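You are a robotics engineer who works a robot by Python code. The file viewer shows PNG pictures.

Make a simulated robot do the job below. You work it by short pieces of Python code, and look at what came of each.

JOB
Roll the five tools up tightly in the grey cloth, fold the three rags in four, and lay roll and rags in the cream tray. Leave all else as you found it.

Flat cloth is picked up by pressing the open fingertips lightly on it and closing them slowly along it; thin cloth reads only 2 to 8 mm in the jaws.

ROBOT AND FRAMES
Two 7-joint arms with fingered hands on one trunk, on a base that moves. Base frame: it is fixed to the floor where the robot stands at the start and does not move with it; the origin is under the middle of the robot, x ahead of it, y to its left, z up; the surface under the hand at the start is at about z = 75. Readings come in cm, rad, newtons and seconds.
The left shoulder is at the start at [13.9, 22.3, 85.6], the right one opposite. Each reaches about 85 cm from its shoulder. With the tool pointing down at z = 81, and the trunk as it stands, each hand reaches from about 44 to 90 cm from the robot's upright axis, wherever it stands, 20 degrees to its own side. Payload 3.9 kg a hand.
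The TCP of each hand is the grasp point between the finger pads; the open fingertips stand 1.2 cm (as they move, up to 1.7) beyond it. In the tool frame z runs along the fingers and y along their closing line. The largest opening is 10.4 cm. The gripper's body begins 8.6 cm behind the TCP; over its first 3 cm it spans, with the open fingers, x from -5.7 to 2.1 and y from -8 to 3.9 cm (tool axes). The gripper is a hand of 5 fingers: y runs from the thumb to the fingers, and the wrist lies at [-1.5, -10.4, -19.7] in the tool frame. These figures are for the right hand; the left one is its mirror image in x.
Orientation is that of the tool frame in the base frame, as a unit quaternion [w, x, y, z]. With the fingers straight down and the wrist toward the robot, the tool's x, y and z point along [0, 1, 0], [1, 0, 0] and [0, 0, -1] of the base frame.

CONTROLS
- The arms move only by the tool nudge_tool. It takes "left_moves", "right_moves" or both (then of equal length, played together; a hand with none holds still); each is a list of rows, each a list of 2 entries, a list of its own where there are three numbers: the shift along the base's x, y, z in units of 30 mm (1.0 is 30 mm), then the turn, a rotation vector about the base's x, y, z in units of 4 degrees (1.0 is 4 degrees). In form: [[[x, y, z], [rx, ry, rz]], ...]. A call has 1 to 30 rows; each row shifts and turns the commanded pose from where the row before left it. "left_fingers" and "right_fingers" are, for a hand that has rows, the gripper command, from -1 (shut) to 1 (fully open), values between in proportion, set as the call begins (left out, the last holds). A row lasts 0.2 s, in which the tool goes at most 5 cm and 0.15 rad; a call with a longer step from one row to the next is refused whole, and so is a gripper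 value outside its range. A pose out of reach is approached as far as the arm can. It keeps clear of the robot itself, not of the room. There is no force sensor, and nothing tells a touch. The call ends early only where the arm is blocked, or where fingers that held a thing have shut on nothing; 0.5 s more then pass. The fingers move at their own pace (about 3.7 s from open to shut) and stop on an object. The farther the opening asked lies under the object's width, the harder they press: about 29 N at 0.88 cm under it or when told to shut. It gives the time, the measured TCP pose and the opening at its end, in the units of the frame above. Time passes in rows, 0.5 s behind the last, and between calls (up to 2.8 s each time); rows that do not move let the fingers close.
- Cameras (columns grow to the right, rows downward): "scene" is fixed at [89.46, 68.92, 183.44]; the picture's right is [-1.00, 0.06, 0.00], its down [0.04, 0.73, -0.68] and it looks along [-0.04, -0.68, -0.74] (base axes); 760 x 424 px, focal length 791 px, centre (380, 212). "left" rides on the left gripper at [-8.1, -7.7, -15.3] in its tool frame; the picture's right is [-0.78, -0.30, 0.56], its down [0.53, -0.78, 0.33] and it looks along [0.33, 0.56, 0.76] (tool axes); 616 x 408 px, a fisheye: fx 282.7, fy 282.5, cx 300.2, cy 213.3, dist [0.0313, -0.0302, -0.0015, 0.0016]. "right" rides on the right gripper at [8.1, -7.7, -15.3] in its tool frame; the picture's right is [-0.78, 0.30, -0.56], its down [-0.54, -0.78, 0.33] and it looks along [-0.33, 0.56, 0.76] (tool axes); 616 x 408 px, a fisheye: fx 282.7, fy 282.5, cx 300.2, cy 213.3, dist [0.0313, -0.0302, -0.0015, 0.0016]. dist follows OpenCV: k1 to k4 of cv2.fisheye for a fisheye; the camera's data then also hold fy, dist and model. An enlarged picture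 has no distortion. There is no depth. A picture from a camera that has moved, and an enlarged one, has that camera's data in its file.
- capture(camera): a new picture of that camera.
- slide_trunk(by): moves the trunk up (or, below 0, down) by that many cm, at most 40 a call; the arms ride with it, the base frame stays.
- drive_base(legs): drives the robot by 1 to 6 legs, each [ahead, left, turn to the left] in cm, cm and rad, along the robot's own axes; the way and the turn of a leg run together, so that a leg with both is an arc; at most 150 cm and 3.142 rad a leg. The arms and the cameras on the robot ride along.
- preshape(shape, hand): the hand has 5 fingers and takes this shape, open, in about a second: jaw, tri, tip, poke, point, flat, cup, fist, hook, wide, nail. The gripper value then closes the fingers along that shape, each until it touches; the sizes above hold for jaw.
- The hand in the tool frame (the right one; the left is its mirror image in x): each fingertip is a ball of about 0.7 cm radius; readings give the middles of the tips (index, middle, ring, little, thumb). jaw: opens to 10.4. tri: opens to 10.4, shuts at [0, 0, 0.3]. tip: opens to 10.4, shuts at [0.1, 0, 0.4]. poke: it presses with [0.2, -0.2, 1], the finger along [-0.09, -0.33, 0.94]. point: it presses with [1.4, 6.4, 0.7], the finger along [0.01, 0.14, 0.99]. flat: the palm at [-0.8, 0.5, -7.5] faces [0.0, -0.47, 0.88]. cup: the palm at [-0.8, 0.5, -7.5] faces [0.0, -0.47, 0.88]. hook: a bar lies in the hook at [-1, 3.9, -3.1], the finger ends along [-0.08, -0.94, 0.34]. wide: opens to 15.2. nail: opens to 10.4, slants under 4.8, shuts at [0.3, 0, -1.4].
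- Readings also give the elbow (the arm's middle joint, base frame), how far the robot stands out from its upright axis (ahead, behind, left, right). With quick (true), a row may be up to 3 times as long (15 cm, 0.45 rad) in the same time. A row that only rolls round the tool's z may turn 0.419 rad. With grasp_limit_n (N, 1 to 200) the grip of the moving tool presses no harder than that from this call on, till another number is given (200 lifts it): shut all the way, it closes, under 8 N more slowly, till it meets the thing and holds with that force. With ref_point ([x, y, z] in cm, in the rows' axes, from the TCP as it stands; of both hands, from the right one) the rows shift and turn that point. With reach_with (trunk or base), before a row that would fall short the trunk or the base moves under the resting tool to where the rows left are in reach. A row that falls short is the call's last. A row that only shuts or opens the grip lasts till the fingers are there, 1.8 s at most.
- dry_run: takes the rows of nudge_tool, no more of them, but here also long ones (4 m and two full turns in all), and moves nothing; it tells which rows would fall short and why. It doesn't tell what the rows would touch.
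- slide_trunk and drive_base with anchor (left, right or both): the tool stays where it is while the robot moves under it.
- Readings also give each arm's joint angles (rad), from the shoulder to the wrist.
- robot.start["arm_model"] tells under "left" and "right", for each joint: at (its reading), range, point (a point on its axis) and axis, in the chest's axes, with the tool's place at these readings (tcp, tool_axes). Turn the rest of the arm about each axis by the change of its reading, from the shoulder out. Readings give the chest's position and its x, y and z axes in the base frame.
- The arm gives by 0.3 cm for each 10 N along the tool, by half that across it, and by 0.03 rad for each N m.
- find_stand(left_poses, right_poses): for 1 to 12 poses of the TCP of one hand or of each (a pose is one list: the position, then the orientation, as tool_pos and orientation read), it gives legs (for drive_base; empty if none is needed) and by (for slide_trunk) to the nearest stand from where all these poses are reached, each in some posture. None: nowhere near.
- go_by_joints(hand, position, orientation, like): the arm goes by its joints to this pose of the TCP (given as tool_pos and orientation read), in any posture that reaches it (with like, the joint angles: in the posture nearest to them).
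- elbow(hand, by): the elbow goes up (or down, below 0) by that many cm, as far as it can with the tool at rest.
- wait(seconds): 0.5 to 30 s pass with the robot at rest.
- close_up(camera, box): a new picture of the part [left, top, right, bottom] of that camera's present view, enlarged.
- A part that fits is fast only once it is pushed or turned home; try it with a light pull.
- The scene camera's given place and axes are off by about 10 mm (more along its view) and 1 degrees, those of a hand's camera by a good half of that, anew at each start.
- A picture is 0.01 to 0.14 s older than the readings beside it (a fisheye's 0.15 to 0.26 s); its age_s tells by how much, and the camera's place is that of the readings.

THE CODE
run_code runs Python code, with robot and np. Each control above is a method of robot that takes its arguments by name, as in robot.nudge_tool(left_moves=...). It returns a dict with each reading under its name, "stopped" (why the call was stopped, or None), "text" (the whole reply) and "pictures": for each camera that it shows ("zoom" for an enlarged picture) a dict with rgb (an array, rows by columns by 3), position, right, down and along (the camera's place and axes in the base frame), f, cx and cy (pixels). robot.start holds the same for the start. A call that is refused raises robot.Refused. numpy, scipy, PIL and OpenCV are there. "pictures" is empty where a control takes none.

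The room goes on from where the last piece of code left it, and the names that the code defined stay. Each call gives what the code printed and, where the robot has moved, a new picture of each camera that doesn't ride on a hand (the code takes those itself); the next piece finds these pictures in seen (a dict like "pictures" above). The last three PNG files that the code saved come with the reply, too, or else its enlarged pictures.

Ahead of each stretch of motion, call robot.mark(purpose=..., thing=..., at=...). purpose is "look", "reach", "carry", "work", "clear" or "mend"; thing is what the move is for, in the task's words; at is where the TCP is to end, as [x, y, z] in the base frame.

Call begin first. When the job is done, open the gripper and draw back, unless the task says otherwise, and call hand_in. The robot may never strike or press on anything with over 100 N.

Request:
begin()

```text
The code runs in /workdir/runs/start0.
time_s: 0.0
left_tool_pos: [59.5, 8.87, 92.48]
left_orientation: [-0.001, 0.707, 0.708, 0.0]
left_grip_width: 10.37
left_shape: jaw
left_fingertips: [[-0.66, 5.83, 0.2], [1.13, 5.9, 0.35], [2.75, 6.02, 0.01], [4.27, 5.68, -1.82], [0.06, -5.87, 0.17]]
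left_joint angles: [2.581, 0.517, -1.4, 1.66, 1.478, -1.693, 1.131]
left_elbow: [39.2, 36.8, 100.8]
right_tool_pos: [38.15, -31.54, 89.68]
right_orientation: [-0.001, 0.707, 0.707, 0.0]
right_grip_width: 10.37
right_shape: jaw
right_fingertips: [[0.61, 5.78, 0.31], [-1.08, 6.03, 0.32], [-2.84, 5.91, -0.03], [-4.26, 5.72, -1.94], [0.03, -5.93, 0.2]]
right_joint angles: [1.194, 2.239, 0.026, 2.299, 2.157, -1.216, 0.607]
right_elbow: [2.1, -48.0, 102.3]
trunk travel left (down, up): [-2.1, 37.0]
robot x, y, heading: [0.31, 0.15, -0.001]
stands out: [67.0, 46.0, 44.0, 56.0]
chest position: [10.64, -0.08, 87.38]
chest axes: [[0.8856, 0.0005, -0.4644], [0.0, 1.0, 0.0009], [0.4644, -0.0008, 0.8856]]
at 0 s; pictures: scene
```

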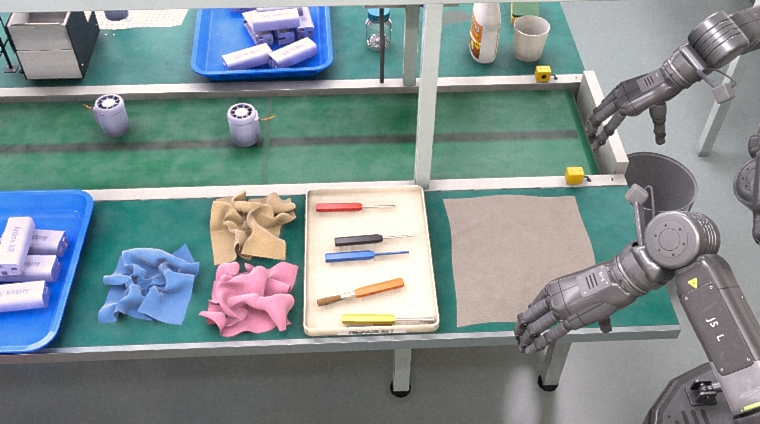

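```python
import numpy as np, cv2, json
from PIL import Image
s=robot.start
print(s.keys())
for k,v in s.items():
    if k not in('pictures','text','arm_model'): print(k,v)
print(s['arm_model'])
p=s['pictures']['scene']; print({k:v for k,v in p.items() if k!='rgb'})
def ray(p,u,v):
    return np.array(p['along'])+np.array(p['right'])*(u-p['cx'])/p['f']+np.array(p['down'])*(v-p['cy'])/p.get('fy',p['f'])
def onz(p,u,v,z=75):
    d=ray(p,u,v); o=np.array(p['position']); return o+d*(z-o[2])/d[2]
for n,(u,v) in dict(c1=(443,198),c2=(575,196),c3=(458,326),c4=(600,320),t1=(305,184),t2=(424,184),t3=(440,332),t4=(304,336),tan=(252,228),pink=(250,298),blue=(150,285),e1=(0,352),e2=(678,326),post=(424,188)).items():
    print(n,onz(p,u,v).round(1))
r=robot.close_up(camera='scene',box=[280,160,640,360]); Image.fromarray(r['pictures']['zoom']['rgb']).save('a.png')
print({k:v for k,v in r['pictures']['zoom'].items() if k!='rgb'}, r['pictures']['zoom']['rgb'].shape)
r=robot.close_up(camera='scene',box=[60,170,340,350]); Image.fromarray(r['pictures']['zoom']['rgb']).save('b.png')
r=robot.close_up(camera='scene',box=[290,175,450,345]); Image.fromarray(r['pictures']['zoom']['rgb']).save('c.png')
```

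```text
dict_keys(['stopped', 'text', 'time_s', 'left_tool_pos', 'left_orientation', 'left_grip_width', 'left_shape', 'left_fingertips', 'left_joint angles', 'left_elbow', 'right_tool_pos', 'right_orientation', 'right_grip_width', 'right_shape', 'right_fingertips', 'right_joint angles', 'right_elbow', 'trunk travel left (down, up)', 'robot x, y, heading', 'stands out', 'chest position', 'chest axes', 'pictures', 'arm_model'])
stopped None
time_s 0.0
left_tool_pos [59.5, 8.87, 92.48]
left_orientation [-0.001, 0.707, 0.708, 0.0]
left_grip_width 10.37
left_shape jaw
left_fingertips [[-0.66, 5.83, 0.2], [1.13, 5.9, 0.35], [2.75, 6.02, 0.01], [4.27, 5.68, -1.82], [0.06, -5.87, 0.17]]
left_joint angles [2.581, 0.517, -1.4, 1.66, 1.478, -1.693, 1.131]
left_elbow [39.2, 36.8, 100.8]
right_tool_pos [38.15, -31.54, 89.68]
right_orientation [-0.001, 0.707, 0.707, 0.0]
right_grip_width 10.37
right_shape jaw
right_fingertips [[0.61, 5.78, 0.31], [-1.08, 6.03, 0.32], [-2.84, 5.91, -0.03], [-4.26, 5.72, -1.94], [0.03, -5.93, 0.2]]
right_joint angles [1.194, 2.239, 0.026, 2.299, 2.157, -1.216, 0.607]
right_elbow [2.1, -48.0, 102.3]
trunk travel left (down, up) [-2.1, 37.0]
robot x, y, heading [0.31, 0.15, -0.001]
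stands out [67.0, 46.0, 44.0, 56.0]
chest position [10.64, -0.08, 87.38]
chest axes [[0.8856, 0.0005, -0.4644], [0.0, 1.0, 0.0009], [0.4644, -0.0008, 0.8856]]
{'left': {'at': [2.58169, 0.51592, -1.40045, 1.65946, 1.47917, -1.69227, 1.13045], 'range': [[-1.15192, 2.96706], [-0.40143, 2.56563], [-2.56563, 2.56563], [0.03491, 2.51327], [-2.86234, 2.86234], [-2.00713, 2.00713], [-3.00197, 3.00197]], 'point': [[3.75, 15.43, -0.03], [3.76, 22.39, -0.04], [8.28, 27.24, 7.21], [19.06, 36.85, 25.14], [20.69, 28.99, 30.92], [22.17, 10.54, 39.87], [27.14, 10.54, 37.53]], 'axis': [[-0.0004, -1.0, 0.0008], [-0.8487, 0.0008, 0.5288], [-0.4602, -0.4937, -0.7379], [0.8806, -0.1482, -0.4501], [-0.0717, 0.8972, -0.4357], [-0.3858, -0.4277, -0.8174], [-0.9043, 0.0, 0.4268]], 'slides': [False, False, False, False, False, False, False], 'tcp': [40.59, 9.04, 27.28], 'tool_axes': [[-0.0007, 1.0, -0.0014], [0.8851, 0.0013, 0.4654], [0.4654, -0.001, -0.8851]]}, 'right': {'at': [1.19381, 2.23873, 0.02653, 2.2993, 2.15775, -1.21702, 0.60685], 'range': [[-1.15192, 2.96706], [-0.40143, 2.56563], [-2.56563, 2.56563], [0.03491, 2.51327], [-2.86234, 2.86234], [-2.00713, 2.00713], [-3.00197, 3.00197]], 'point': [[3.74, -15.27, -0.01], [3.74, -22.22, 0.0], [-1.93, -29.94, 2.23], [-14.47, -47.89, 9.31], [-8.65, -43.86, 16.21], [4.55, -32.86, 27.5], [9.53, -32.86, 25.15]], 'axis': [[-0.0004, -1.0, 0.0008], [-0.3655, -0.0006, -0.9308], [-0.5769, -0.7846, 0.2271], [-0.7399, 0.6197, 0.2616], [0.6422, 0.5352, 0.5487], [0.2433, -0.8212, 0.5162], [0.9044, -0.0003, -0.4267]], 'slides': [False, False, False, False, False, False, False], 'tcp': [22.98, -31.37, 14.9], 'tool_axes': [[0.0001, 1.0, -0.0005], [0.8851, 0.0002, 0.4655], [0.4655, -0.0005, -0.8851]]}}
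{'position': array([ 89.46,  68.92, 183.44]), 'right': array([-0.9981,  0.0611,  0.    ]), 'down': array([ 0.0449,  0.7346, -0.677 ]), 'along': array([-0.0413, -0.6757, -0.736 ]), 'f': 791.2, 'cx': 380.0, 'cy': 212.0, 'age_s': 0.107}
c1 [ 71.3 -33.5  75. ]
c2 [ 46.2 -32.5  75. ]
c3 [72.1 -4.4 75. ]
c4 [48.5 -4.2 75. ]
t1 [ 97.3 -38.8  75. ]
t2 [ 74.5 -37.4  75. ]
t3 [75.2 -3.4 75. ]
t4 [97.4 -4.  75. ]
tan [107.  -28.1  75. ]
pink [106.5 -12.2  75. ]
blue [123.8 -16.1  75. ]
e1 [146.   -3.9  75. ]
e2 [36.  -2.2 75. ]
post [ 74.6 -36.4  75. ]
{'position': array([ 89.46,  68.92, 183.44]), 'right': array([-0.9981,  0.0611,  0.    ]), 'down': array([ 0.0449,  0.7346, -0.677 ]), 'along': array([-0.0413, -0.6757, -0.736 ]), 'f': 1670.3, 'cx': 211.1, 'cy': 110.7, 'age_s': 0.107} (424, 760, 3)
at 0 s; pictures: a.png, b.png, c.png
```

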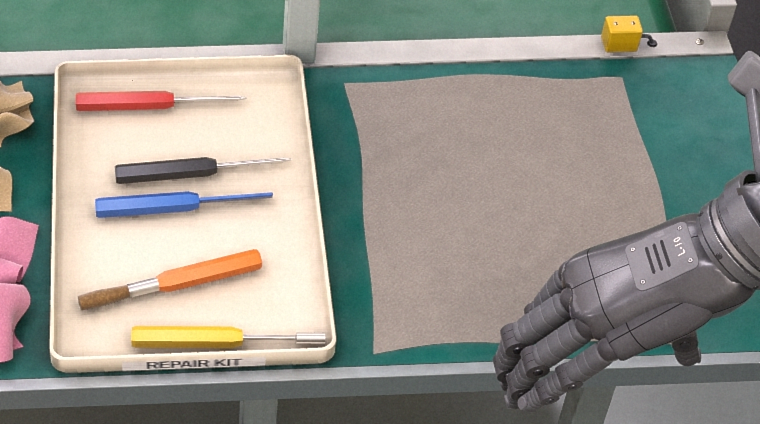

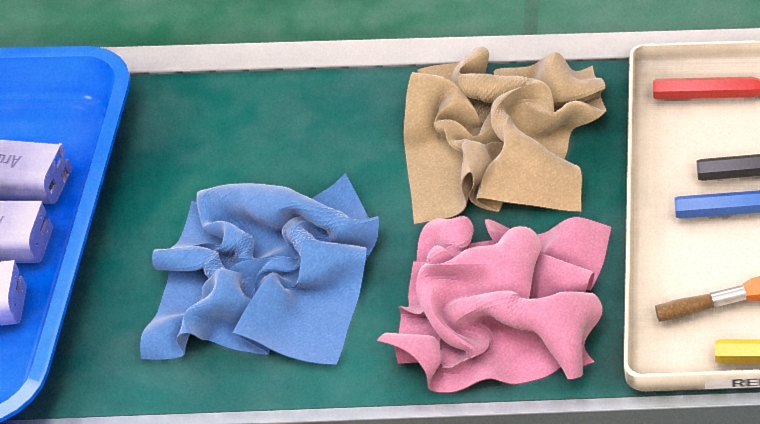

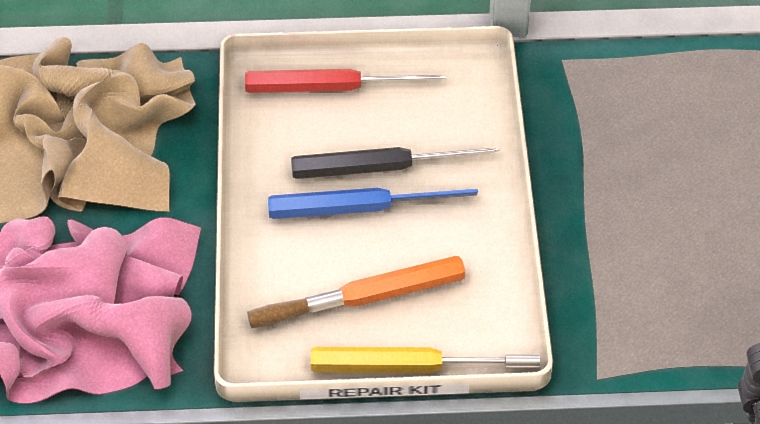

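```python
def cap(c,name=None):
    r=robot.capture(camera=c); p=r['pictures'][c]
    if name: Image.fromarray(p['rgb']).save(name)
    return p
L0=cap('left','a.png'); R0=cap('right','b.png')
print({k:v for k,v in L0.items() if k!='rgb'})
def proj(p,P):
    P=np.asarray(P,float); d=P-np.array(p['position'])
    x=d@np.array(p['right']); y=d@np.array(p['down']); z=d@np.array(p['along'])
    if p.get('dist') is not None and len(p.get('dist'))==4:
        r=np.hypot(x,y)+1e-9; th=np.arctan2(r,z); k=p['dist']
        td=th*(1+k[0]*th**2+k[1]*th**4+k[2]*th**6+k[3]*th**8)
        td=np.where(th>1.5,10,td)
        return np.stack([p['cx']+p['f']*td*x/r,p['cy']+p.get('fy',p['f'])*td*y/r],-1)
    return np.stack([p['cx']+p['f']*x/z,p['cy']+p.get('fy',p['f'])*y/z],-1)
def ray(p,u,v):
    a=(u-p['cx'])/p['f']; b=(v-p['cy'])/p.get('fy',p['f'])
    if p.get('dist') is not None and len(p.get('dist'))==4:
        td=np.hypot(a,b)+1e-9; k=p['dist']; th=td
        for i in range(20): th=td/(1+k[0]*th**2+k[1]*th**4+k[2]*th**6+k[3]*th**8)
        s_=np.tan(th)/td; a*=s_; b*=s_
    d=np.array(p['along'])+np.array(p['right'])*a+np.array(p['down'])*b
    return d/np.linalg.norm(d)
def top(p,x0,x1,y0,y1,z=75,s=10,name=None,grid=5):
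    # picture right = -x, down = +y
    xs=np.arange(x1,x0,-1/s); ys=np.arange(y0,y1,1/s)
    X,Y=np.meshgrid(xs,ys); uv=proj(p,np.stack([X,Y,np.full_like(X,z)],-1)).astype(np.float32)
    im=cv2.remap(p['rgb'],uv[...,0],uv[...,1],cv2.INTER_CUBIC)
    if grid:
        ov=im.copy()
        for x in range(int(np.ceil(x0/grid))*grid,int(x1)+1,grid):
            c=int(round((x1-x)*s)); cv2.line(ov,(c,0),(c,im.shape[0]),(255,255,255),1)
        for y in range(int(np.ceil(y0/grid))*grid,int(y1)+1,grid):
            c=int(round((y-y0)*s)); cv2.line(ov,(0,c),(im.shape[1],c),(255,255,255),1)
        im=cv2.addWeighted(im,.72,ov,.28,0)
        for x in range(int(np.ceil(x0/grid))*grid,int(x1)+1,grid):
            c=int(round((x1-x)*s)); cv2.putText(im,str(x),(c-10,11),0,.38,(255,255,0),1)
        for y in range(int(np.ceil(y0/grid))*grid,int(y1)+1,grid):
            c=int(round((y-y0)*s)); cv2.putText(im,str(y),(1,c+4),0,.38,(255,255,0),1)
    if name: Image.fromarray(im).save(name)
    return im
S0=cap('scene')
top(S0,25,155,-75,10,s=9,name='c.png');
```

```text
{'position': array([ 51.95,   0.69, 107.75]), 'right': array([-0.2954, -0.7767, -0.5563]), 'down': array([-0.7784,  0.5333, -0.3313]), 'along': array([ 0.5539,  0.3351, -0.7621]), 'f': 282.7, 'cx': 300.2, 'cy': 213.3, 'fy': 282.5, 'dist': array([ 0.0313, -0.0302, -0.0015,  0.0016]), 'model': 'fisheye', 'age_s': 0.218}
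at 0 s; pictures: a.png, b.png, c.png
```

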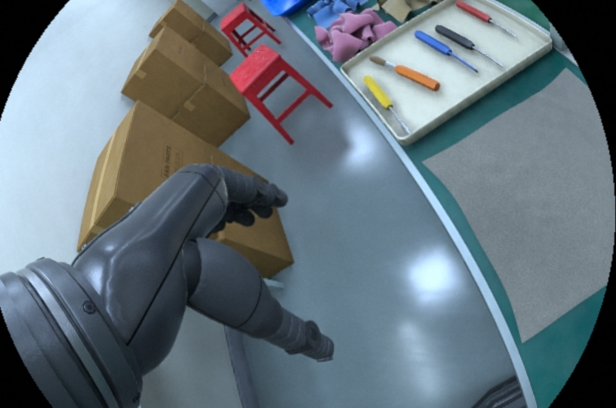

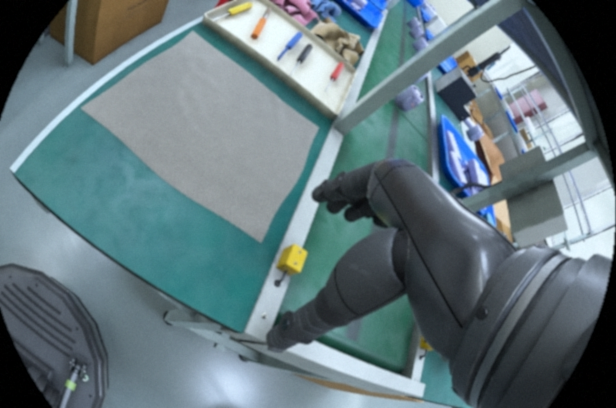

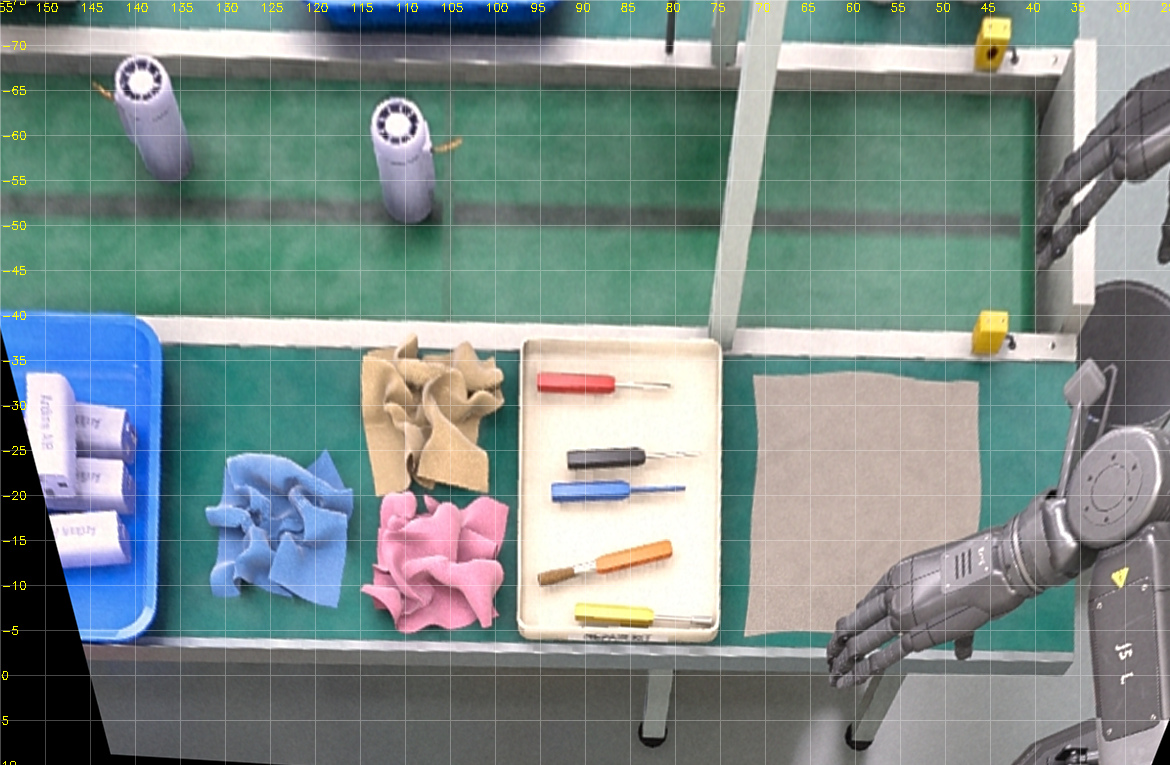

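```python
top(L0,-20,300,-60,200,z=0,s=3.5,name='a.png',grid=20);
a=top(L0,30,140,-45,10,z=75,s=9); b=top(R0,30,140,-45,10,z=75,s=9)
Image.fromarray(np.vstack([a,b])).save('b.png')
r=robot.close_up(camera='left',box=[60,0,420,300]); Image.fromarray(r['pictures']['zoom']['rgb']).save('c.png'); ZL=r['pictures']['zoom']
print({k:v for k,v in ZL.items() if k!='rgb'},ZL['rgb'].shape)
```

```text
{'position': array([ 51.95,   0.69, 107.75]), 'right': array([-0.2954, -0.7767, -0.5563]), 'down': array([-0.7784,  0.5333, -0.3313]), 'along': array([ 0.5539,  0.3351, -0.7621]), 'f': 227.0, 'cx': 486.7, 'cy': 486.7, 'age_s': 0.218} (616, 616, 3)
at 0 s; pictures: a.png, b.png, c.png
```

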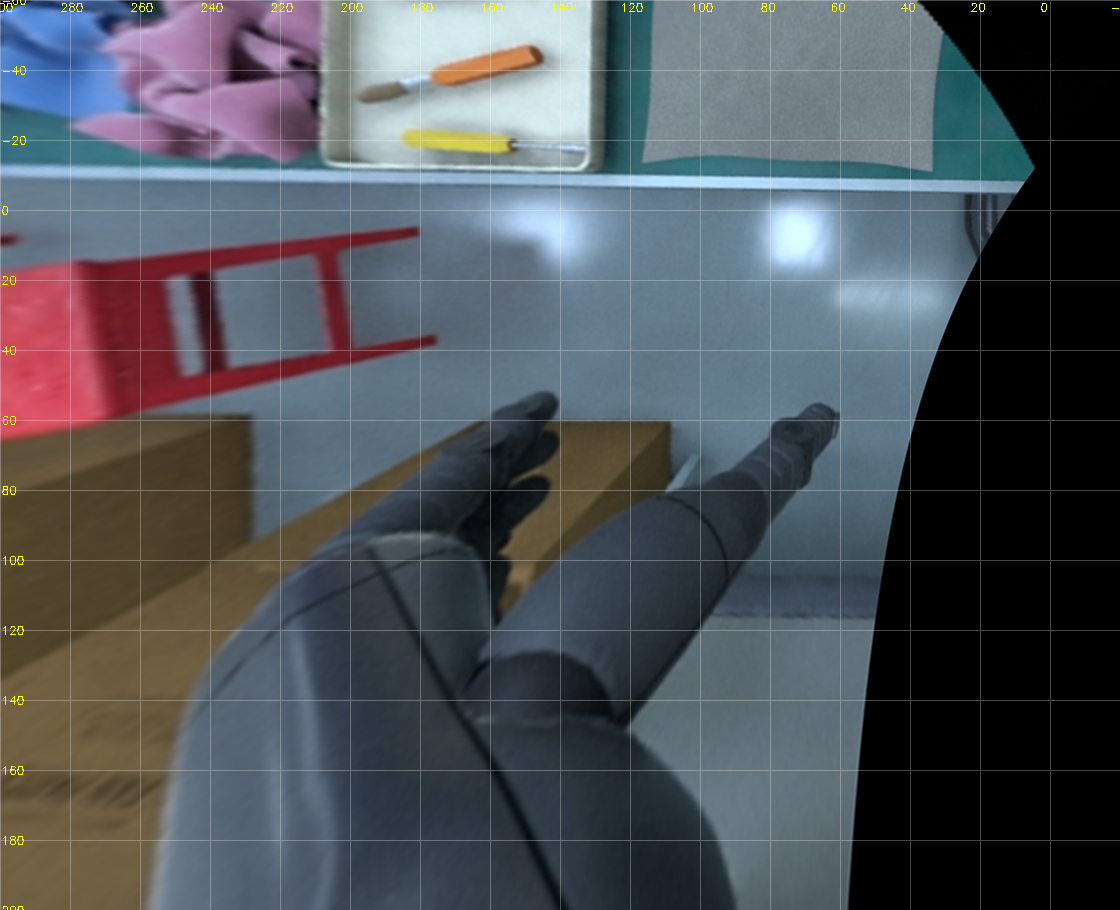

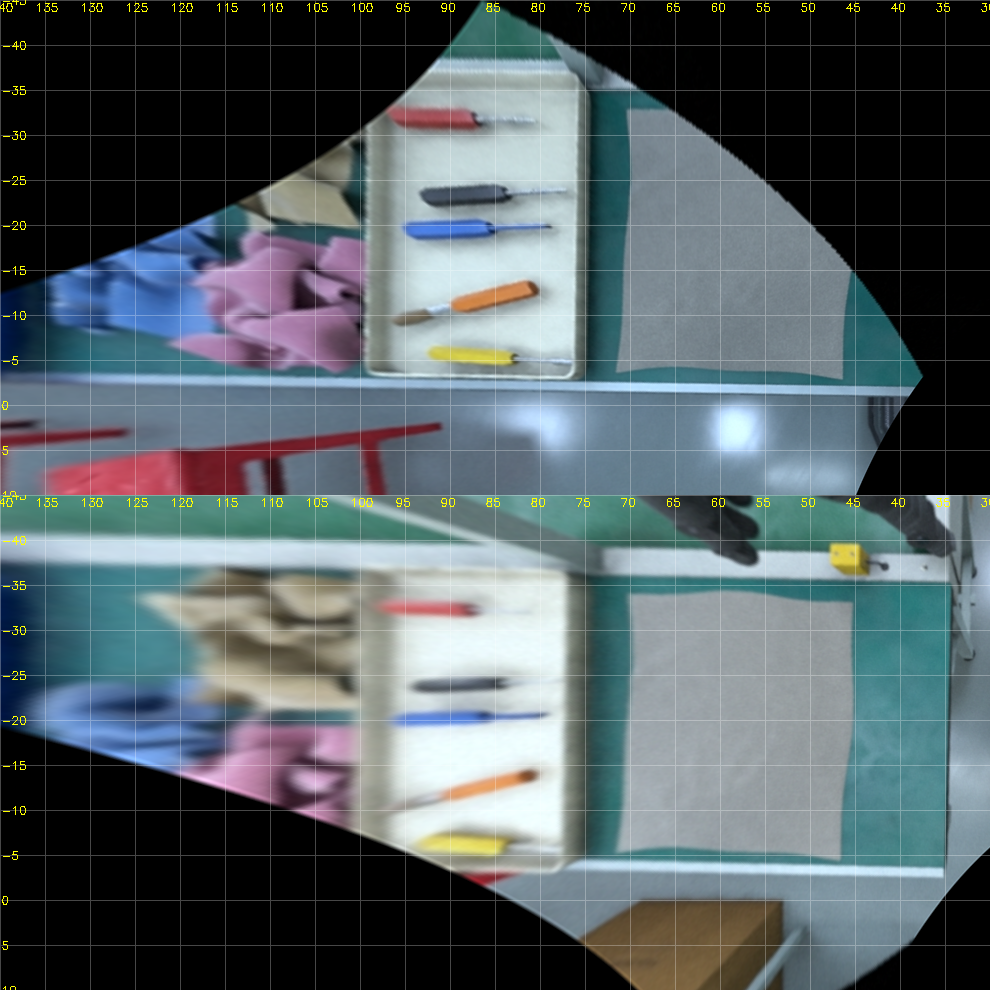

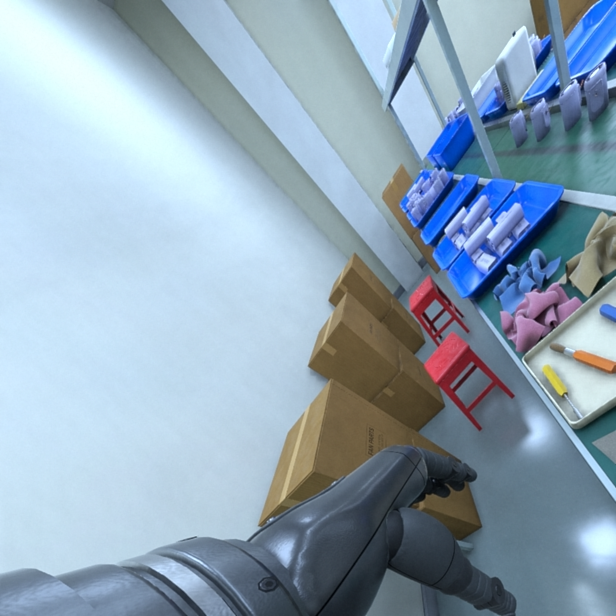

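```python
def tri(obs):
    A=np.zeros((3,3)); b=np.zeros(3); rs=[]
    for p,u,v in obs:
        d=ray(p,u,v); M=np.eye(3)-np.outer(d,d); A+=M; b+=M@np.array(p['position']); rs.append((M,np.array(p['position'])))
    X=np.linalg.solve(A,b); return X,[float(np.linalg.norm(M@(X-o)).round(2)) for M,o in rs]
for n,(u,v) in dict(leg1=(401,392),leg2=(548,386),leg3=(705,155)).items(): print(n,onz(S0,u,v,0).round(1))
print('pole R',onz(R0,70,63,0).round(1),'pole L',onz(L0,282,283,0).round(1), 'box',onz(R0,93,63,0).round(1),onz(L0,292,263,0).round(1))
print('cloth c',tri([(S0,458,326),(L0,423,161),(R0,193,31)]))
print('cloth c',tri([(S0,443,198),(L0,568,68),(R0,319,127)]))
print('cloth c',tri([(S0,575,196),(R0,262,242)]))
print('cloth c',tri([(L0,523,342),(R0,82,108)]))
a=top(S0,-20,70,-60,60,z=20,s=5,grid=10); b=top(R0,-20,70,-60,60,z=20,s=5,grid=10)
Image.fromarray(np.hstack([a,b])).save('a.png')
def zoom(c,box,name=None):
    p=robot.close_up(camera=c,box=[int(x) for x in box])['pictures']['zoom']
    if name: Image.fromarray(p['rgb']).save(name)
    return p
z=zoom('right',[20,0,220,130],'b.png')
z=zoom('scene',[560,0,760,424],'c.png')
```

```text
leg1 [ 77.6 -35.6   0. ]
leg2 [ 39. -35.   0.]
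leg3 [ -31.9 -118.9    0. ]
pole R [102.9  69.5  -0. ] pole L [102.2  70.    0. ] box [110.6  59.5   0. ] [108.8  61.3  -0. ]
cloth c (array([72.15360558, -4.67992735, 74.2389997 ]), [0.25, 0.69, 0.54])
cloth c (array([ 70.95346196, -34.2878945 ,  74.12892301]), [0.16, 0.4, 0.28])
cloth c (array([ 45.85298109, -33.45965623,  74.07998074]), [0.09, 0.09])
cloth c (array([46.77601849, -3.65357751, 74.11542565]), [0.71, 0.71])
at 0 s; pictures: a.png, b.png, c.png
```

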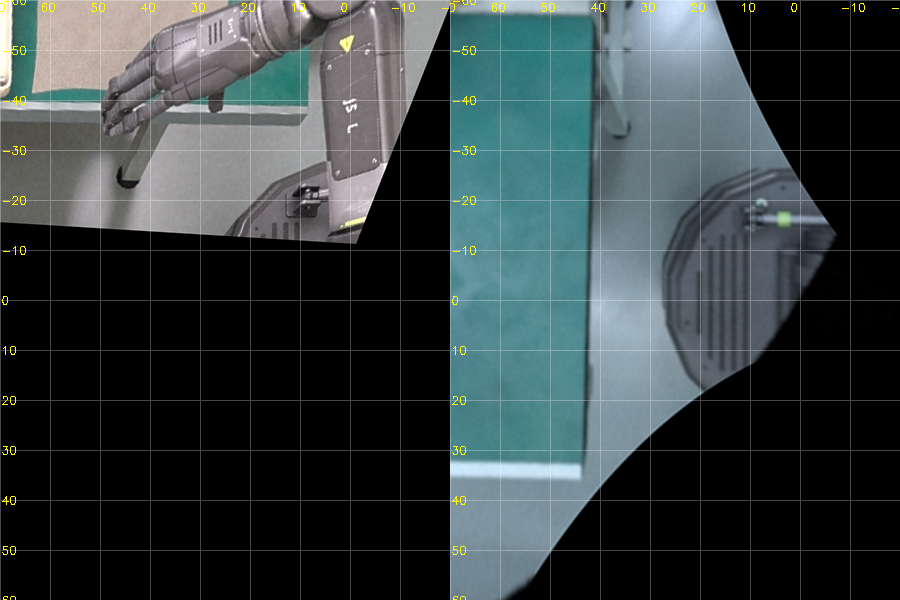

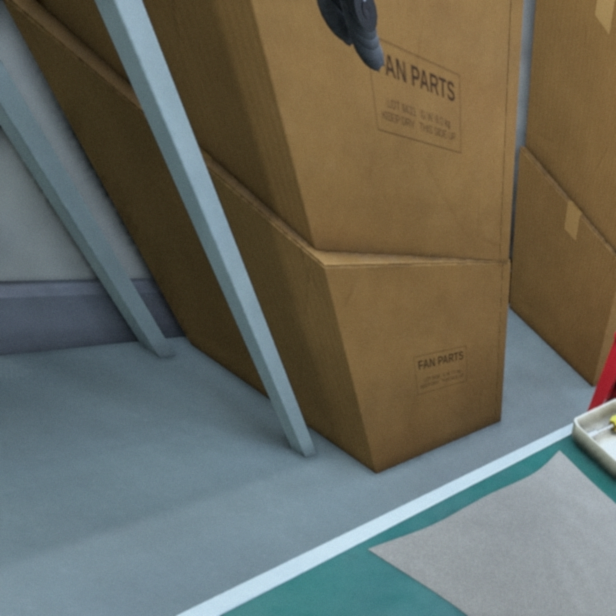

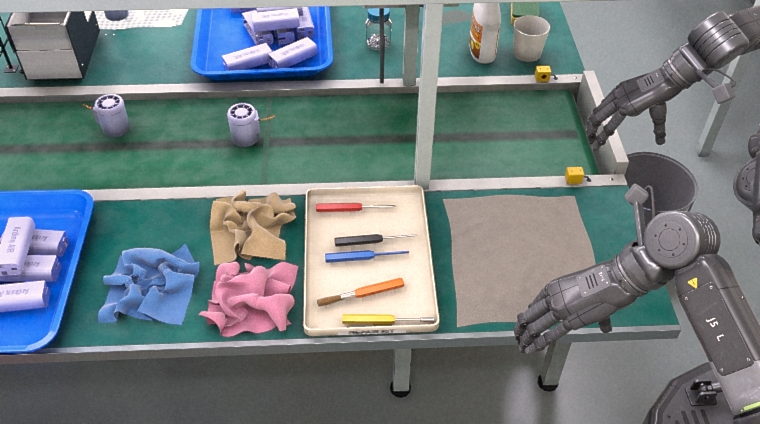

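```python
ZR=zoom('right',[0,0,130,110],'a.png'); print({k:v for k,v in ZR.items() if k!='rgb'})
ZL2=zoom('left',[60,230,340,408],'b.png'); print({k:v for k,v in ZL2.items() if k!='rgb'})
for P in [(102,70,0),(102,70,40),(102,70,75),(60,70,75),(30,70,75),(60,70,0),(30,70,0),(0,70,0),(60,100,0)]:
    print(P,proj(L0,P).round(),proj(R0,P).round(),proj(ZR,P).round(),proj(ZL2,P).round())
```

```text
{'position': array([ 30.46, -23.5 , 105.07]), 'right': array([ 0.2974, -0.7761,  0.5561]), 'down': array([-0.7768, -0.5353, -0.3316]), 'along': array([ 0.5551, -0.3334, -0.7621]), 'f': 360.6, 'cx': 773.2, 'cy': 773.2, 'age_s': 0.185}
{'position': array([ 51.95,   0.69, 107.75]), 'right': array([-0.2954, -0.7767, -0.5563]), 'down': array([-0.7784,  0.5333, -0.3313]), 'along': array([ 0.5539,  0.3351, -0.7621]), 'f': 363.5, 'cx': 554.8, 'cy': 71.9, 'age_s': 0.218}
(102, 70, 0) [282. 283.] [68. 64.] [327. 485.] [531. 164.]
(102, 70, 40) [218. 268.] [73. -5.] [231. 252.] [445. 144.]
(102, 70, 75) [134. 243.] [ 92. -79.] [  -6. -323.] [313. 114.]
(60, 70, 75) [143. 385.] [-13. -32.] [-2793. -2018.] [292. 359.]
(30, 70, 75) [173. 496.] [-2283.  -934.] [4562. 2456.] [261. 727.]
(60, 70, 0) [309. 368.] [  5. 121.] [ 98. 562.] [567. 292.]
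(30, 70, 0) [331. 431.] [-36. 175.] [-199.  663.] [604. 422.]
(0, 70, 0) [352. 487.] [-67. 235.] [-805.  868.] [657. 609.]
(60, 100, 0) [260. 384.] [-19.  94.] [-176.  420.] [495. 322.]
at 0 s; pictures: a.png, b.png
```

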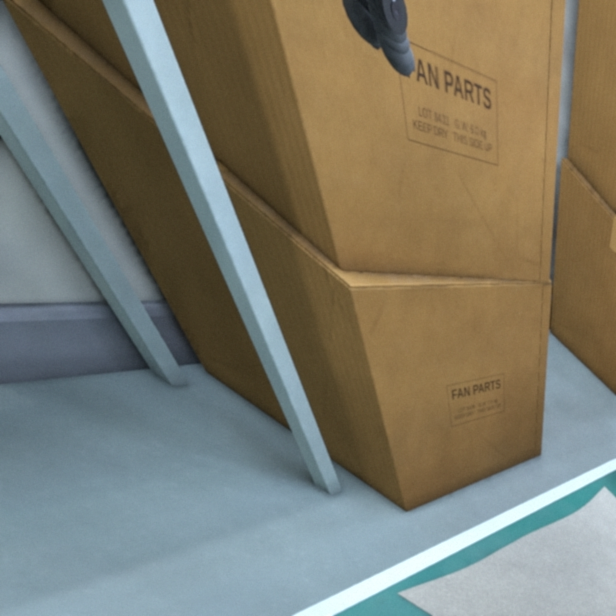

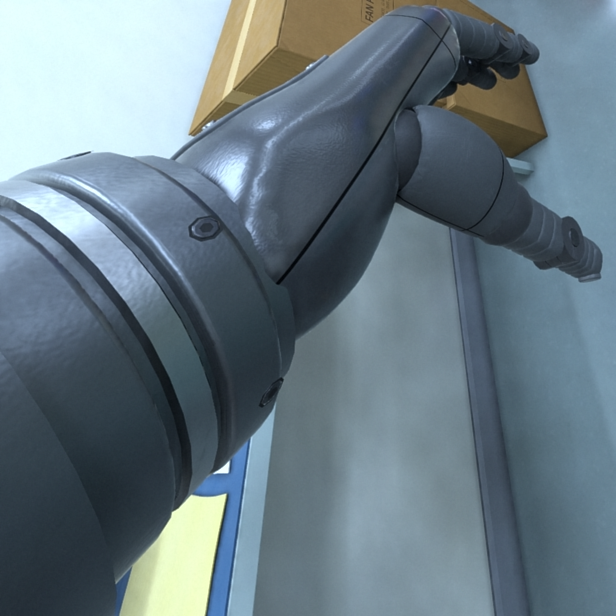

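```python
ZL3=zoom('left',[0,200,616,408],'a.png'); print({k:v for k,v in ZL3.items() if k!='rgb'})
ZR3=zoom('right',[0,100,300,408],'b.png'); print({k:v for k,v in ZR3.items() if k!='rgb'})
ZL4=zoom('left',[0,330,200,408],'c.png'); print({k:v for k,v in ZL4.items() if k!='rgb'})
```

```text
{'position': array([ 51.95,   0.69, 107.75]), 'right': array([-0.2954, -0.7767, -0.5563]), 'down': array([-0.7784,  0.5333, -0.3313]), 'along': array([ 0.5539,  0.3351, -0.7621]), 'f': 143.6, 'cx': 307.8, 'cy': 307.8, 'age_s': 0.218}
{'position': array([ 30.46, -23.5 , 105.07]), 'right': array([ 0.2974, -0.7761,  0.5561]), 'down': array([-0.7768, -0.5353, -0.3316]), 'along': array([ 0.5551, -0.3334, -0.7621]), 'f': 143.6, 'cx': 307.8, 'cy': 307.8, 'age_s': 0.185}
{'position': array([ 51.95,   0.69, 107.75]), 'right': array([-0.2954, -0.7767, -0.5563]), 'down': array([-0.7784,  0.5333, -0.3313]), 'along': array([ 0.5539,  0.3351, -0.7621]), 'f': 351.3, 'cx': 753.2, 'cy': -137.5, 'age_s': 0.218}
at 0 s; pictures: a.png, b.png, c.png
```

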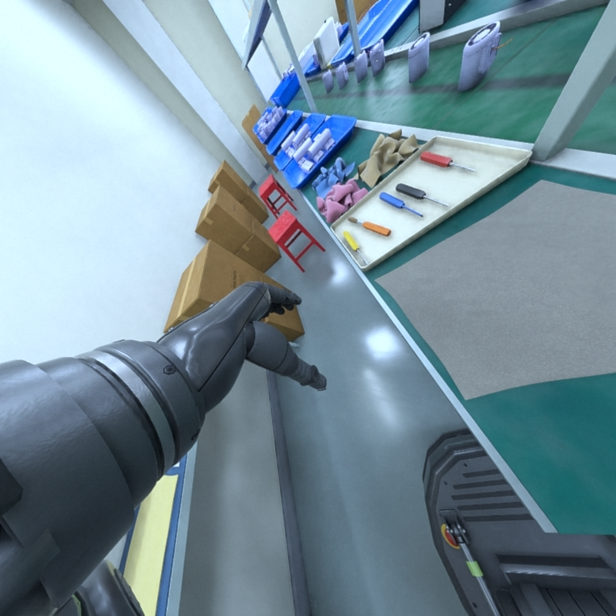

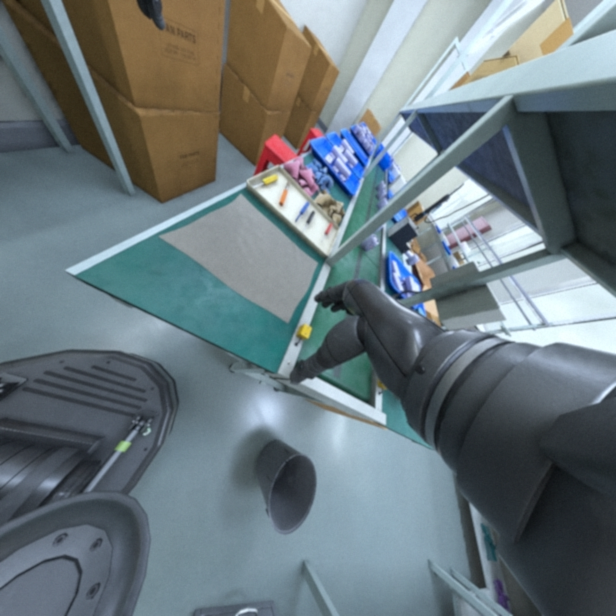

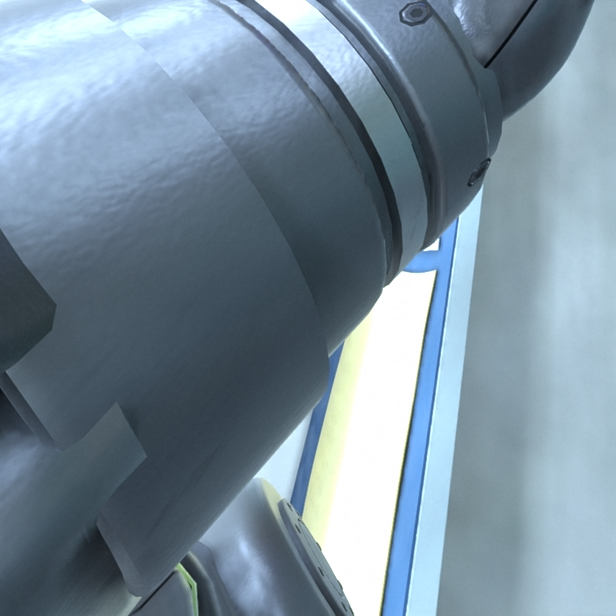

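```python
def onplane(p,u,v,ax,val):
    d=ray(p,u,v); o=np.array(p['position']); return o+d*(val-o[ax])/d[ax]
print('post top',onplane(ZR3,512,98,0,73).round(1),onplane(ZR3,512,98,1,-36).round(1),'foot',onz(ZR3,329,262,75.5).round(1))
print('beam',onplane(ZR3,616,75,1,-36).round(1),onplane(ZR3,616,108,1,-36).round(1),onplane(ZR3,400,110,1,-36).round(1))
for uv in [(483,190),(437,616),(458,220),(406,616)]: print('side table',onplane(ZL4,*uv,1,68).round(1))
for uv in [(197,440),(180,616),(187,455),(165,616)]: print('side table',onplane(ZL3,*uv,1,68).round(1))
print('bin',onz(ZR3,272,460,0).round(1))
from scipy.spatial.transform import Rotation as Rot
AM=robot.start['arm_model']
def fk(h,q):
    m=AM[h]; R=np.eye(3); t=np.zeros(3); pts=[]; axs=[]
    for i in range(7):
        a=np.array(m['axis'][i]); a=a/np.linalg.norm(a); p=np.array(m['point'][i])
        pts.append(R@p+t); axs.append(R@a)
        Ri=Rot.from_rotvec(a*(q[i]-m['at'][i])).as_matrix()
        t=R@(p-Ri@p)+t; R=R@Ri
    return R@np.array(m['tcp'])+t, R@np.array(m['tool_axes']).T, np.array(pts), np.array(axs)
def q2R(q): return Rot.from_quat([q[1],q[2],q[3],q[0]]).as_matrix()
def R2q(R):
    q=Rot.from_matrix(R).as_quat(); return [float(q[3]),float(q[0]),float(q[1]),float(q[2])]
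def Rz(d): return Rot.from_euler('z',d,degrees=True).as_matrix()
def Ry(d): return Rot.from_euler('y',d,degrees=True).as_matrix()
def Rx(d): return Rot.from_euler('x',d,degrees=True).as_matrix()
R_DOWN=np.array([[0,1,0],[1,0,0],[0,0,-1.]])
def ori(yaw,pitch=0,roll=0):
    # yaw: heading of thumb->fingers line; pitch>0: tool z leans forward (wrist lower); roll about the heading
    return Rz(yaw)@Rx(roll)@Ry(-pitch)@R_DOWN
print(ori(0,20)[:,2])
def pose(p,R): return [float(x) for x in p]+R2q(R)
r=robot.find_stand(left_poses=[pose((90,-32,76),ori(-90)),pose((87,-6,76),ori(-90)),pose((58,-14,76),ori(-90)),pose((70,-5,76),ori(-120))],right_poses=[pose((48,-5,76),ori(-60)),pose((48,-25,76),ori(-60))])
print(r)
```

```text
post top [ 73.  -36.7 115.4] [ 70.8 -36.  114.9] foot [ 74.1 -37.8  75.5]
beam [ 57.6 -36.  115.8] [ 53.1 -36.  114. ] [271.  -36.  111.9]
side table [54.6 68.  77.5]
side table [25.7 68.  77.7]
side table [52.4 68.  80. ]
side table [27.3 68.  80.1]
side table [55.  68.  77.6]
side table [25.5 68.  77.4]
side table [52.1 68.  80. ]
side table [27.4 68.  80.3]
bin [  1.7 -82.8   0. ]
[ 0.34202014  0.         -0.93969262]
{'stopped': None, 'text': 'legs: [[60.0, 7.5, 0.0], [0.0, 0.0, -1.047]]\nby: 30.0', 'legs': [[60.0, 7.5, 0.0], [0.0, 0.0, -1.047]], 'by': 30.0, 'pictures': {}}
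at 0 s; pictures: scene
```

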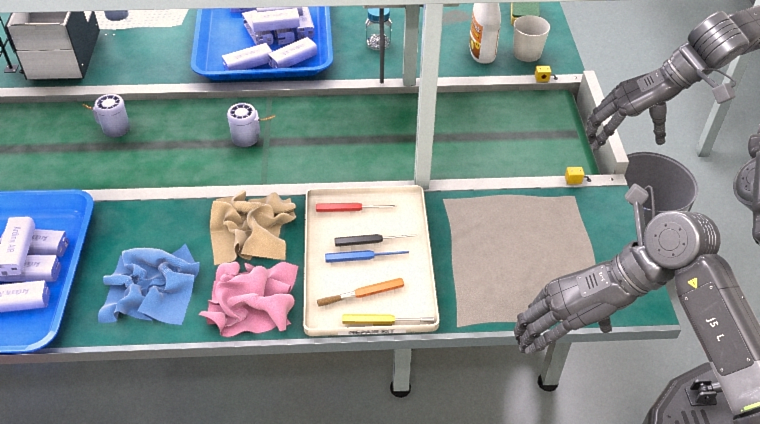

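```python
ST={}
def upd(r,show=True):
    global ST
    ST={**ST,**{k:v for k,v in r.items() if k not in('pictures','text')}}
    if show:
        print('t',r.get('time_s'),'stopped:',r.get('stopped'))
        for h in('left','right'):
            if h+'_tool_pos' in r: print(' ',h,r[h+'_tool_pos'],r[h+'_orientation'],'w',r[h+'_grip_width'],'q',r[h+'_joint angles'],'el',r[h+'_elbow'])
    return r
upd(robot.start,False)
robot.mark(purpose='reach',thing='tools in the cream tray',at=[59.5,8.9,92.5])
r=upd(robot.slide_trunk(by=22,anchor='both')); print(r['text'])
```

```text
t 3.6 stopped: None
  left [59.46, 8.84, 92.29] [-0.002, 0.707, 0.708, 0.0] w 10.37 q [1.815, 0.483, -1.792, 1.587, 1.096, -1.162, 1.253] el [33.0, 35.8, 116.4]
  right [38.19, -31.59, 89.55] [-0.002, 0.707, 0.707, -0.001] w 10.37 q [-0.239, 1.883, 0.072, 2.402, 0.915, -0.853, 1.257] el [8.6, -53.4, 121.1]
time_s: 3.6
left_tool_pos: [59.46, 8.84, 92.29]
left_orientation: [-0.002, 0.707, 0.708, 0.0]
left_grip_width: 10.37
left_shape: jaw
left_fingertips: [[-0.66, 5.83, 0.2], [1.13, 5.9, 0.35], [2.75, 6.02, 0.01], [4.27, 5.68, -1.82], [0.06, -5.87, 0.17]]
left_joint angles: [1.815, 0.483, -1.792, 1.587, 1.096, -1.162, 1.253]
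left_elbow: [33.0, 35.8, 116.4]
right_tool_pos: [38.19, -31.59, 89.55]
right_orientation: [-0.002, 0.707, 0.707, -0.001]
right_grip_width: 10.37
right_shape: jaw
right_fingertips: [[0.61, 5.78, 0.31], [-1.08, 6.03, 0.32], [-2.84, 5.91, -0.03], [-4.26, 5.72, -1.94], [0.03, -5.93, 0.2]]
right_joint angles: [-0.239, 1.883, 0.072, 2.402, 0.915, -0.853, 1.257]
right_elbow: [8.6, -53.4, 121.1]
trunk travel left (down, up): [-24.1, 15.0]
robot x, y, heading: [0.31, 0.15, -0.001]
stands out: [67.0, 40.0, 43.0, 61.0]
chest position: [-0.42, -0.13, 112.33]
chest axes: [[0.9963, 0.0001, -0.0858], [0.0, 1.0, 0.0012], [0.0858, -0.0012, 0.9963]]
at 4 s; pictures: scene
```

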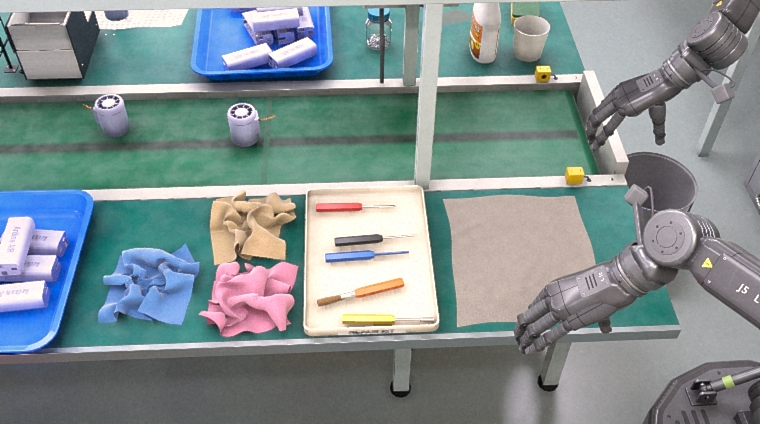

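```python
from scipy.optimize import least_squares
def chest(base=None):
    Rc=np.array(ST['chest axes']).T; pc=np.array(ST['chest position'])
    if base is None: return pc,Rc
    bx,by,bh=ST['robot x, y, heading']
    Rl=Rz(-np.degrees(bh))@Rc; pl=Rz(-np.degrees(bh))@(pc-[bx,by,0])
    return Rz(base[2])@pl+[base[0],base[1],0], Rz(base[2])@Rl
def ik(h,p,R,base=None,q0=None,w=0.02):
    pc,Rc=chest(base); pt=Rc.T@(np.array(p,float)-pc); Rt=Rc.T@R
    rg=np.array(AM[h]['range']); mid=rg.mean(1); half=(rg[:,1]-rg[:,0])/2
    if q0 is None: q0=ST[h+'_joint angles']
    def f(q):
        t,Rr,_,_=fk(h,q)
        return np.r_[t-pt,20*Rot.from_matrix(Rr@Rt.T).as_rotvec(),w*10*((q-mid)/half)**3]
    s=least_squares(f,np.clip(q0,rg[:,0]+.02,rg[:,1]-.02),bounds=(rg[:,0],rg[:,1]),max_nfev=60)
    t,Rr,pts,_=fk(h,s.x)
    return s.x,np.linalg.norm(s.fun[:6]),np.minimum(s.x-rg[:,0],rg[:,1]-s.x).min(),Rc@pts[3]+pc
for h in('left','right'):
    t,R_,pts,_=fk(h,ST[h+'_joint angles']); pc,Rc=chest(); print(h,(Rc@t+pc).round(2),(Rc@pts[3]+pc).round(1))
tests=[('left',(90,-32,76),ori(-90)),('left',(87,-6,76),ori(-90)),('left',(58,-14,78),ori(-90)),('left',(70,-5,76),ori(-120)),('left',(70,-30,76),ori(-120)),('left',(118,-8,76),ori(-50)),('left',(103,-22,76),ori(-60)),
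('right',(48,-5,76),ori(-60)),('right',(48,-30,76),ori(-60)),('right',(58,-14,78),ori(-90,25)),('right',(58,-28,78),ori(-90,25)),('right',(86,-20,76),ori(-30))]
for base in [(45,24,-55),(52,24,-70),(58,25,-90),(64,25,-90),(60,24,-75)]:
    print(base)
    for h,p,R_ in tests:
        q,e,m,el=ik(h,p,R_,base); print('   ',h,p,'err %.2f margin %.2f'%(e,m),q.round(1),el.round())
ZR5=zoom('right',[0,100,300,408],'b.png');ZL5=zoom('left',[0,200,616,408],'a.png')
```

```text
left [59.28  8.81 92.48] [ 32.9  35.7 116.4]
right [ 37.97 -31.47  89.7 ] [  8.4 -53.5 121. ]
(45, 24, -55)
    left (90, -32, 76) err 0.61 margin 0.10 [ 1.4 -0.1 -1.3  0.1  1.6 -0.7 -0.5] [ 79.   6. 103.]
    left (87, -6, 76) err 0.00 margin 0.67 [ 1.   0.9 -1.2  1.8  0.9 -0.9  0.3] [95. 34. 98.]
    left (58, -14, 78) err 0.00 margin 0.59 [ 1.2  0.2 -1.5  1.9  0.5 -1.3  1.1] [85. 13. 97.]
    left (70, -5, 76) err 0.00 margin 0.49 [ 0.9  0.7 -1.3  2.   0.9 -1.   0.1] [92. 29. 95.]
    left (70, -30, 76) err 0.00 margin 0.39 [ 1.2 -0.  -1.3  0.8  1.3 -0.9 -0.4] [80.  8. 99.]
    left (118, -8, 76) err 0.00 margin 0.69 [ 1.2  0.7 -1.2  0.7  1.1 -0.8  0.2] [ 94.  25. 101.]
    left (103, -22, 76) err 0.00 margin 0.73 [ 1.2  0.4 -1.2  0.8  0.9 -0.8  0.4] [ 90.  16. 100.]
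    right (48, -5, 76) err 1.65 margin 0.00 [-0.3  0.1 -0.5  2.5 -0.5 -1.5  0.4] [20. 17. 81.]
    right (48, -30, 76) err 0.00 margin 0.04 [-1.1  2.3  0.5  2.   0.4 -0.7  2. ] [ 22. -23. 119.]
    right (58, -14, 78) err 11.39 margin 0.00 [-1.2  2.6  0.7  2.4  0.6 -1.4  2.6] [ 30. -23. 120.]
    right (58, -28, 78) err 7.29 margin 0.00 [-1.2  2.6  0.6  2.1  0.5 -1.3  2.5] [ 30. -23. 120.]
    right (86, -20, 76) err 19.91 margin 0.00 [-1.2  2.6  0.8  1.9  0.6 -0.3  1.6] [ 30. -23. 120.]
(52, 24, -70)
    left (90, -32, 76) err 0.00 margin 0.89 [ 1.2  0.5 -1.2  1.1  1.  -0.9  0.3] [96.  8. 99.]
    left (87, -6, 76) err 0.00 margin 0.33 [ 0.7  1.2 -1.1  2.2  0.6 -0.9  0.8] [105.  30. 101.]
    left (58, -14, 78) err 0.00 margin 0.53 [ 1.2  0.2 -1.7  2.   0.5 -1.5  1.4] [89.  3. 98.]
    left (70, -5, 76) err 0.00 margin 0.24 [ 0.8  0.8 -1.3  2.3  0.6 -1.1  0.5] [101.  22.  95.]
    left (70, -30, 76) err 0.00 margin 0.70 [ 1.1  0.3 -1.2  1.3  1.  -0.9  0. ] [91.  5. 97.]
    left (118, -8, 76) err 0.00 margin 1.09 [ 1.1  1.2 -1.3  1.4  0.9 -0.7  0.8] [106.  29. 105.]
    left (103, -22, 76) err 0.00 margin 1.03 [ 1.1  0.8 -1.2  1.4  0.7 -1.   0.9] [102.  18. 100.]
    right (48, -5, 76) err 1.88 margin 0.00 [-0.3  0.2 -0.4  2.5 -0.1 -1.5  0.2] [23. 21. 81.]
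    right (48, -30, 76) err 0.00 margin 0.00 [-1.2  2.5  0.5  1.9  0.5 -0.6  1.9] [ 23. -17. 119.]
    right (58, -14, 78) err 11.58 margin 0.00 [-1.2  2.6  0.7  2.4  0.4 -1.3  2.5] [ 25. -18. 120.]
    right (58, -28, 78) err 8.89 margin 0.00 [-1.2  2.6  0.7  2.1  0.4 -1.1  2.4] [ 25. -18. 120.]
    right (86, -20, 76) err 23.49 margin 0.00 [-1.2  2.6  0.9  2.   0.5 -0.3  1.6] [ 26. -18. 120.]
(58, 25, -90)
    left (90, -32, 76) err 0.00 margin 0.97 [ 1.   0.9 -1.1  1.5  0.8 -0.9  0.7] [106.   5. 100.]
    left (87, -6, 76) err 0.00 margin 0.07 [ 0.2  1.4 -0.8  2.4  0.2 -1.   1.3] [112.  20. 106.]
    left (58, -14, 78) err 0.00 margin 0.40 [ 1.3  0.3 -1.8  2.1  0.5 -1.6  1.8] [ 89.  -8. 102.]
    left (70, -5, 76) err 0.00 margin 0.06 [ 0.6  0.9 -1.2  2.5  0.3 -1.2  0.9] [106.  12.  94.]
    left (70, -30, 76) err 0.00 margin 0.91 [ 1.   0.6 -1.2  1.6  0.8 -1.   0.4] [98. -1. 97.]
    left (118, -8, 76) err 0.00 margin 0.69 [ 0.5  1.8 -1.2  1.8  0.6 -0.5  1.6] [113.  23. 116.]
    left (103, -22, 76) err 0.00 margin 0.71 [ 0.8  1.3 -1.1  1.8  0.6 -1.   1.3] [111.  14. 104.]
    right (48, -5, 76) err 0.00 margin 0.07 [ 0.6  0.9 -1.2  2.4  0.3 -1.3  0.9] [12.  9. 93.]
    right (48, -30, 76) err 6.31 margin 0.00 [-1.2  2.6  0.6  1.8  0.6 -0.3  1.5] [ 19.  -5. 120.]
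    right (58, -14, 78) err 12.79 margin 0.00 [-1.2  2.6  0.7  2.4  0.2 -1.   2.3] [ 19.  -5. 120.]
    right (58, -28, 78) err 13.45 margin 0.00 [-1.2  2.6  0.7  2.1  0.2 -0.8  2.2] [ 19.  -5. 120.]
    right (86, -20, 76) err 30.17 margin 0.00 [-1.2  2.6  0.9  2.1  0.4 -0.2  1.5] [ 19.  -5. 120.]
(64, 25, -90)
    left (90, -32, 76) err 0.00 margin 0.91 [ 1.   0.8 -1.2  1.6  0.7 -1.   0.8] [109.   3.  99.]
    left (87, -6, 76) err 0.00 margin 0.02 [ 0.4  1.2 -1.   2.5  0.2 -1.3  1.3] [116.  17.  99.]
    left (58, -14, 78) err 0.00 margin 0.40 [ 1.4  0.1 -1.8  1.9  0.6 -1.6  1.9] [ 89.  -9. 103.]
    left (70, -5, 76) err 0.00 margin 0.11 [ 0.7  0.7 -1.3  2.4  0.3 -1.4  1. ] [106.   6.  91.]
    left (70, -30, 76) err 0.00 margin 0.92 [ 1.1  0.5 -1.3  1.6  0.8 -1.   0.6] [101.  -4.  98.]
    left (118, -8, 76) err 0.00 margin 0.51 [ 0.5  1.7 -1.2  2.   0.5 -0.7  1.7] [119.  23. 116.]
    left (103, -22, 76) err 0.00 margin 0.62 [ 0.9  1.2 -1.1  1.9  0.6 -1.2  1.4] [116.  12. 103.]
    right (48, -5, 76) err 0.00 margin 0.05 [ 0.3  1.  -0.8  2.5  0.4 -1.2  0.7] [15. 17. 94.]
    right (48, -30, 76) err 3.22 margin 0.00 [-1.2  2.6  0.6  1.7  0.6 -0.2  1.5] [ 25.  -5. 120.]
    right (58, -14, 78) err 9.37 margin 0.00 [-1.2  2.6  0.6  2.4  0.1 -1.1  2.4] [ 25.  -5. 120.]
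    right (58, -28, 78) err 9.80 margin 0.00 [-1.2  2.6  0.7  2.1  0.2 -0.8  2.3] [ 25.  -5. 120.]
    right (86, -20, 76) err 25.27 margin 0.00 [-1.2  2.6  0.9  2.1  0.5 -0.2  1.4] [ 25.  -5. 120.]
(60, 24, -75)
    left (90, -32, 76) err 0.00 margin 0.93 [ 1.1  0.5 -1.1  1.3  0.8 -1.   0.5] [103.   6.  97.]
    left (87, -6, 76) err 0.00 margin 0.18 [ 0.6  1.1 -1.1  2.3  0.4 -1.2  1. ] [111.  24.  97.]
    left (58, -14, 78) err 0.00 margin 0.45 [ 1.3  0.1 -1.7  1.9  0.5 -1.6  1.6] [ 90.  -3. 100.]
    left (70, -5, 76) err 0.00 margin 0.20 [ 0.8  0.7 -1.4  2.3  0.4 -1.3  0.8] [105.  14.  92.]
    left (70, -30, 76) err 0.00 margin 0.67 [ 1.1  0.3 -1.3  1.4  0.9 -1.   0.3] [96.  2. 96.]
    left (118, -8, 76) err 0.00 margin 0.74 [ 0.6  1.3 -0.9  1.8  0.7 -0.9  1.1] [114.  30. 105.]
    left (103, -22, 76) err 0.00 margin 0.86 [ 1.1  0.9 -1.3  1.7  0.6 -1.1  1.2] [111.  15. 100.]
    right (48, -5, 76) err 2.87 margin 0.00 [-0.4  0.4 -0.1  2.5  0.3 -1.4  0.1] [25. 24. 84.]
    right (48, -30, 76) err 0.00 margin 0.01 [-1.1  2.4  0.5  1.9  0.5 -0.4  1.7] [ 23. -13. 118.]
    right (58, -14, 78) err 8.85 margin 0.00 [-1.2  2.6  0.6  2.5  0.2 -1.4  2.5] [ 30. -15. 120.]
    right (58, -28, 78) err 6.40 margin 0.00 [-1.2  2.6  0.6  2.1  0.3 -1.1  2.4] [ 30. -15. 120.]
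    right (86, -20, 76) err 19.95 margin 0.00 [-1.2  2.6  0.9  2.   0.5 -0.3  1.5] [ 30. -15. 120.]
at 4 s; pictures: b.png, a.png
```

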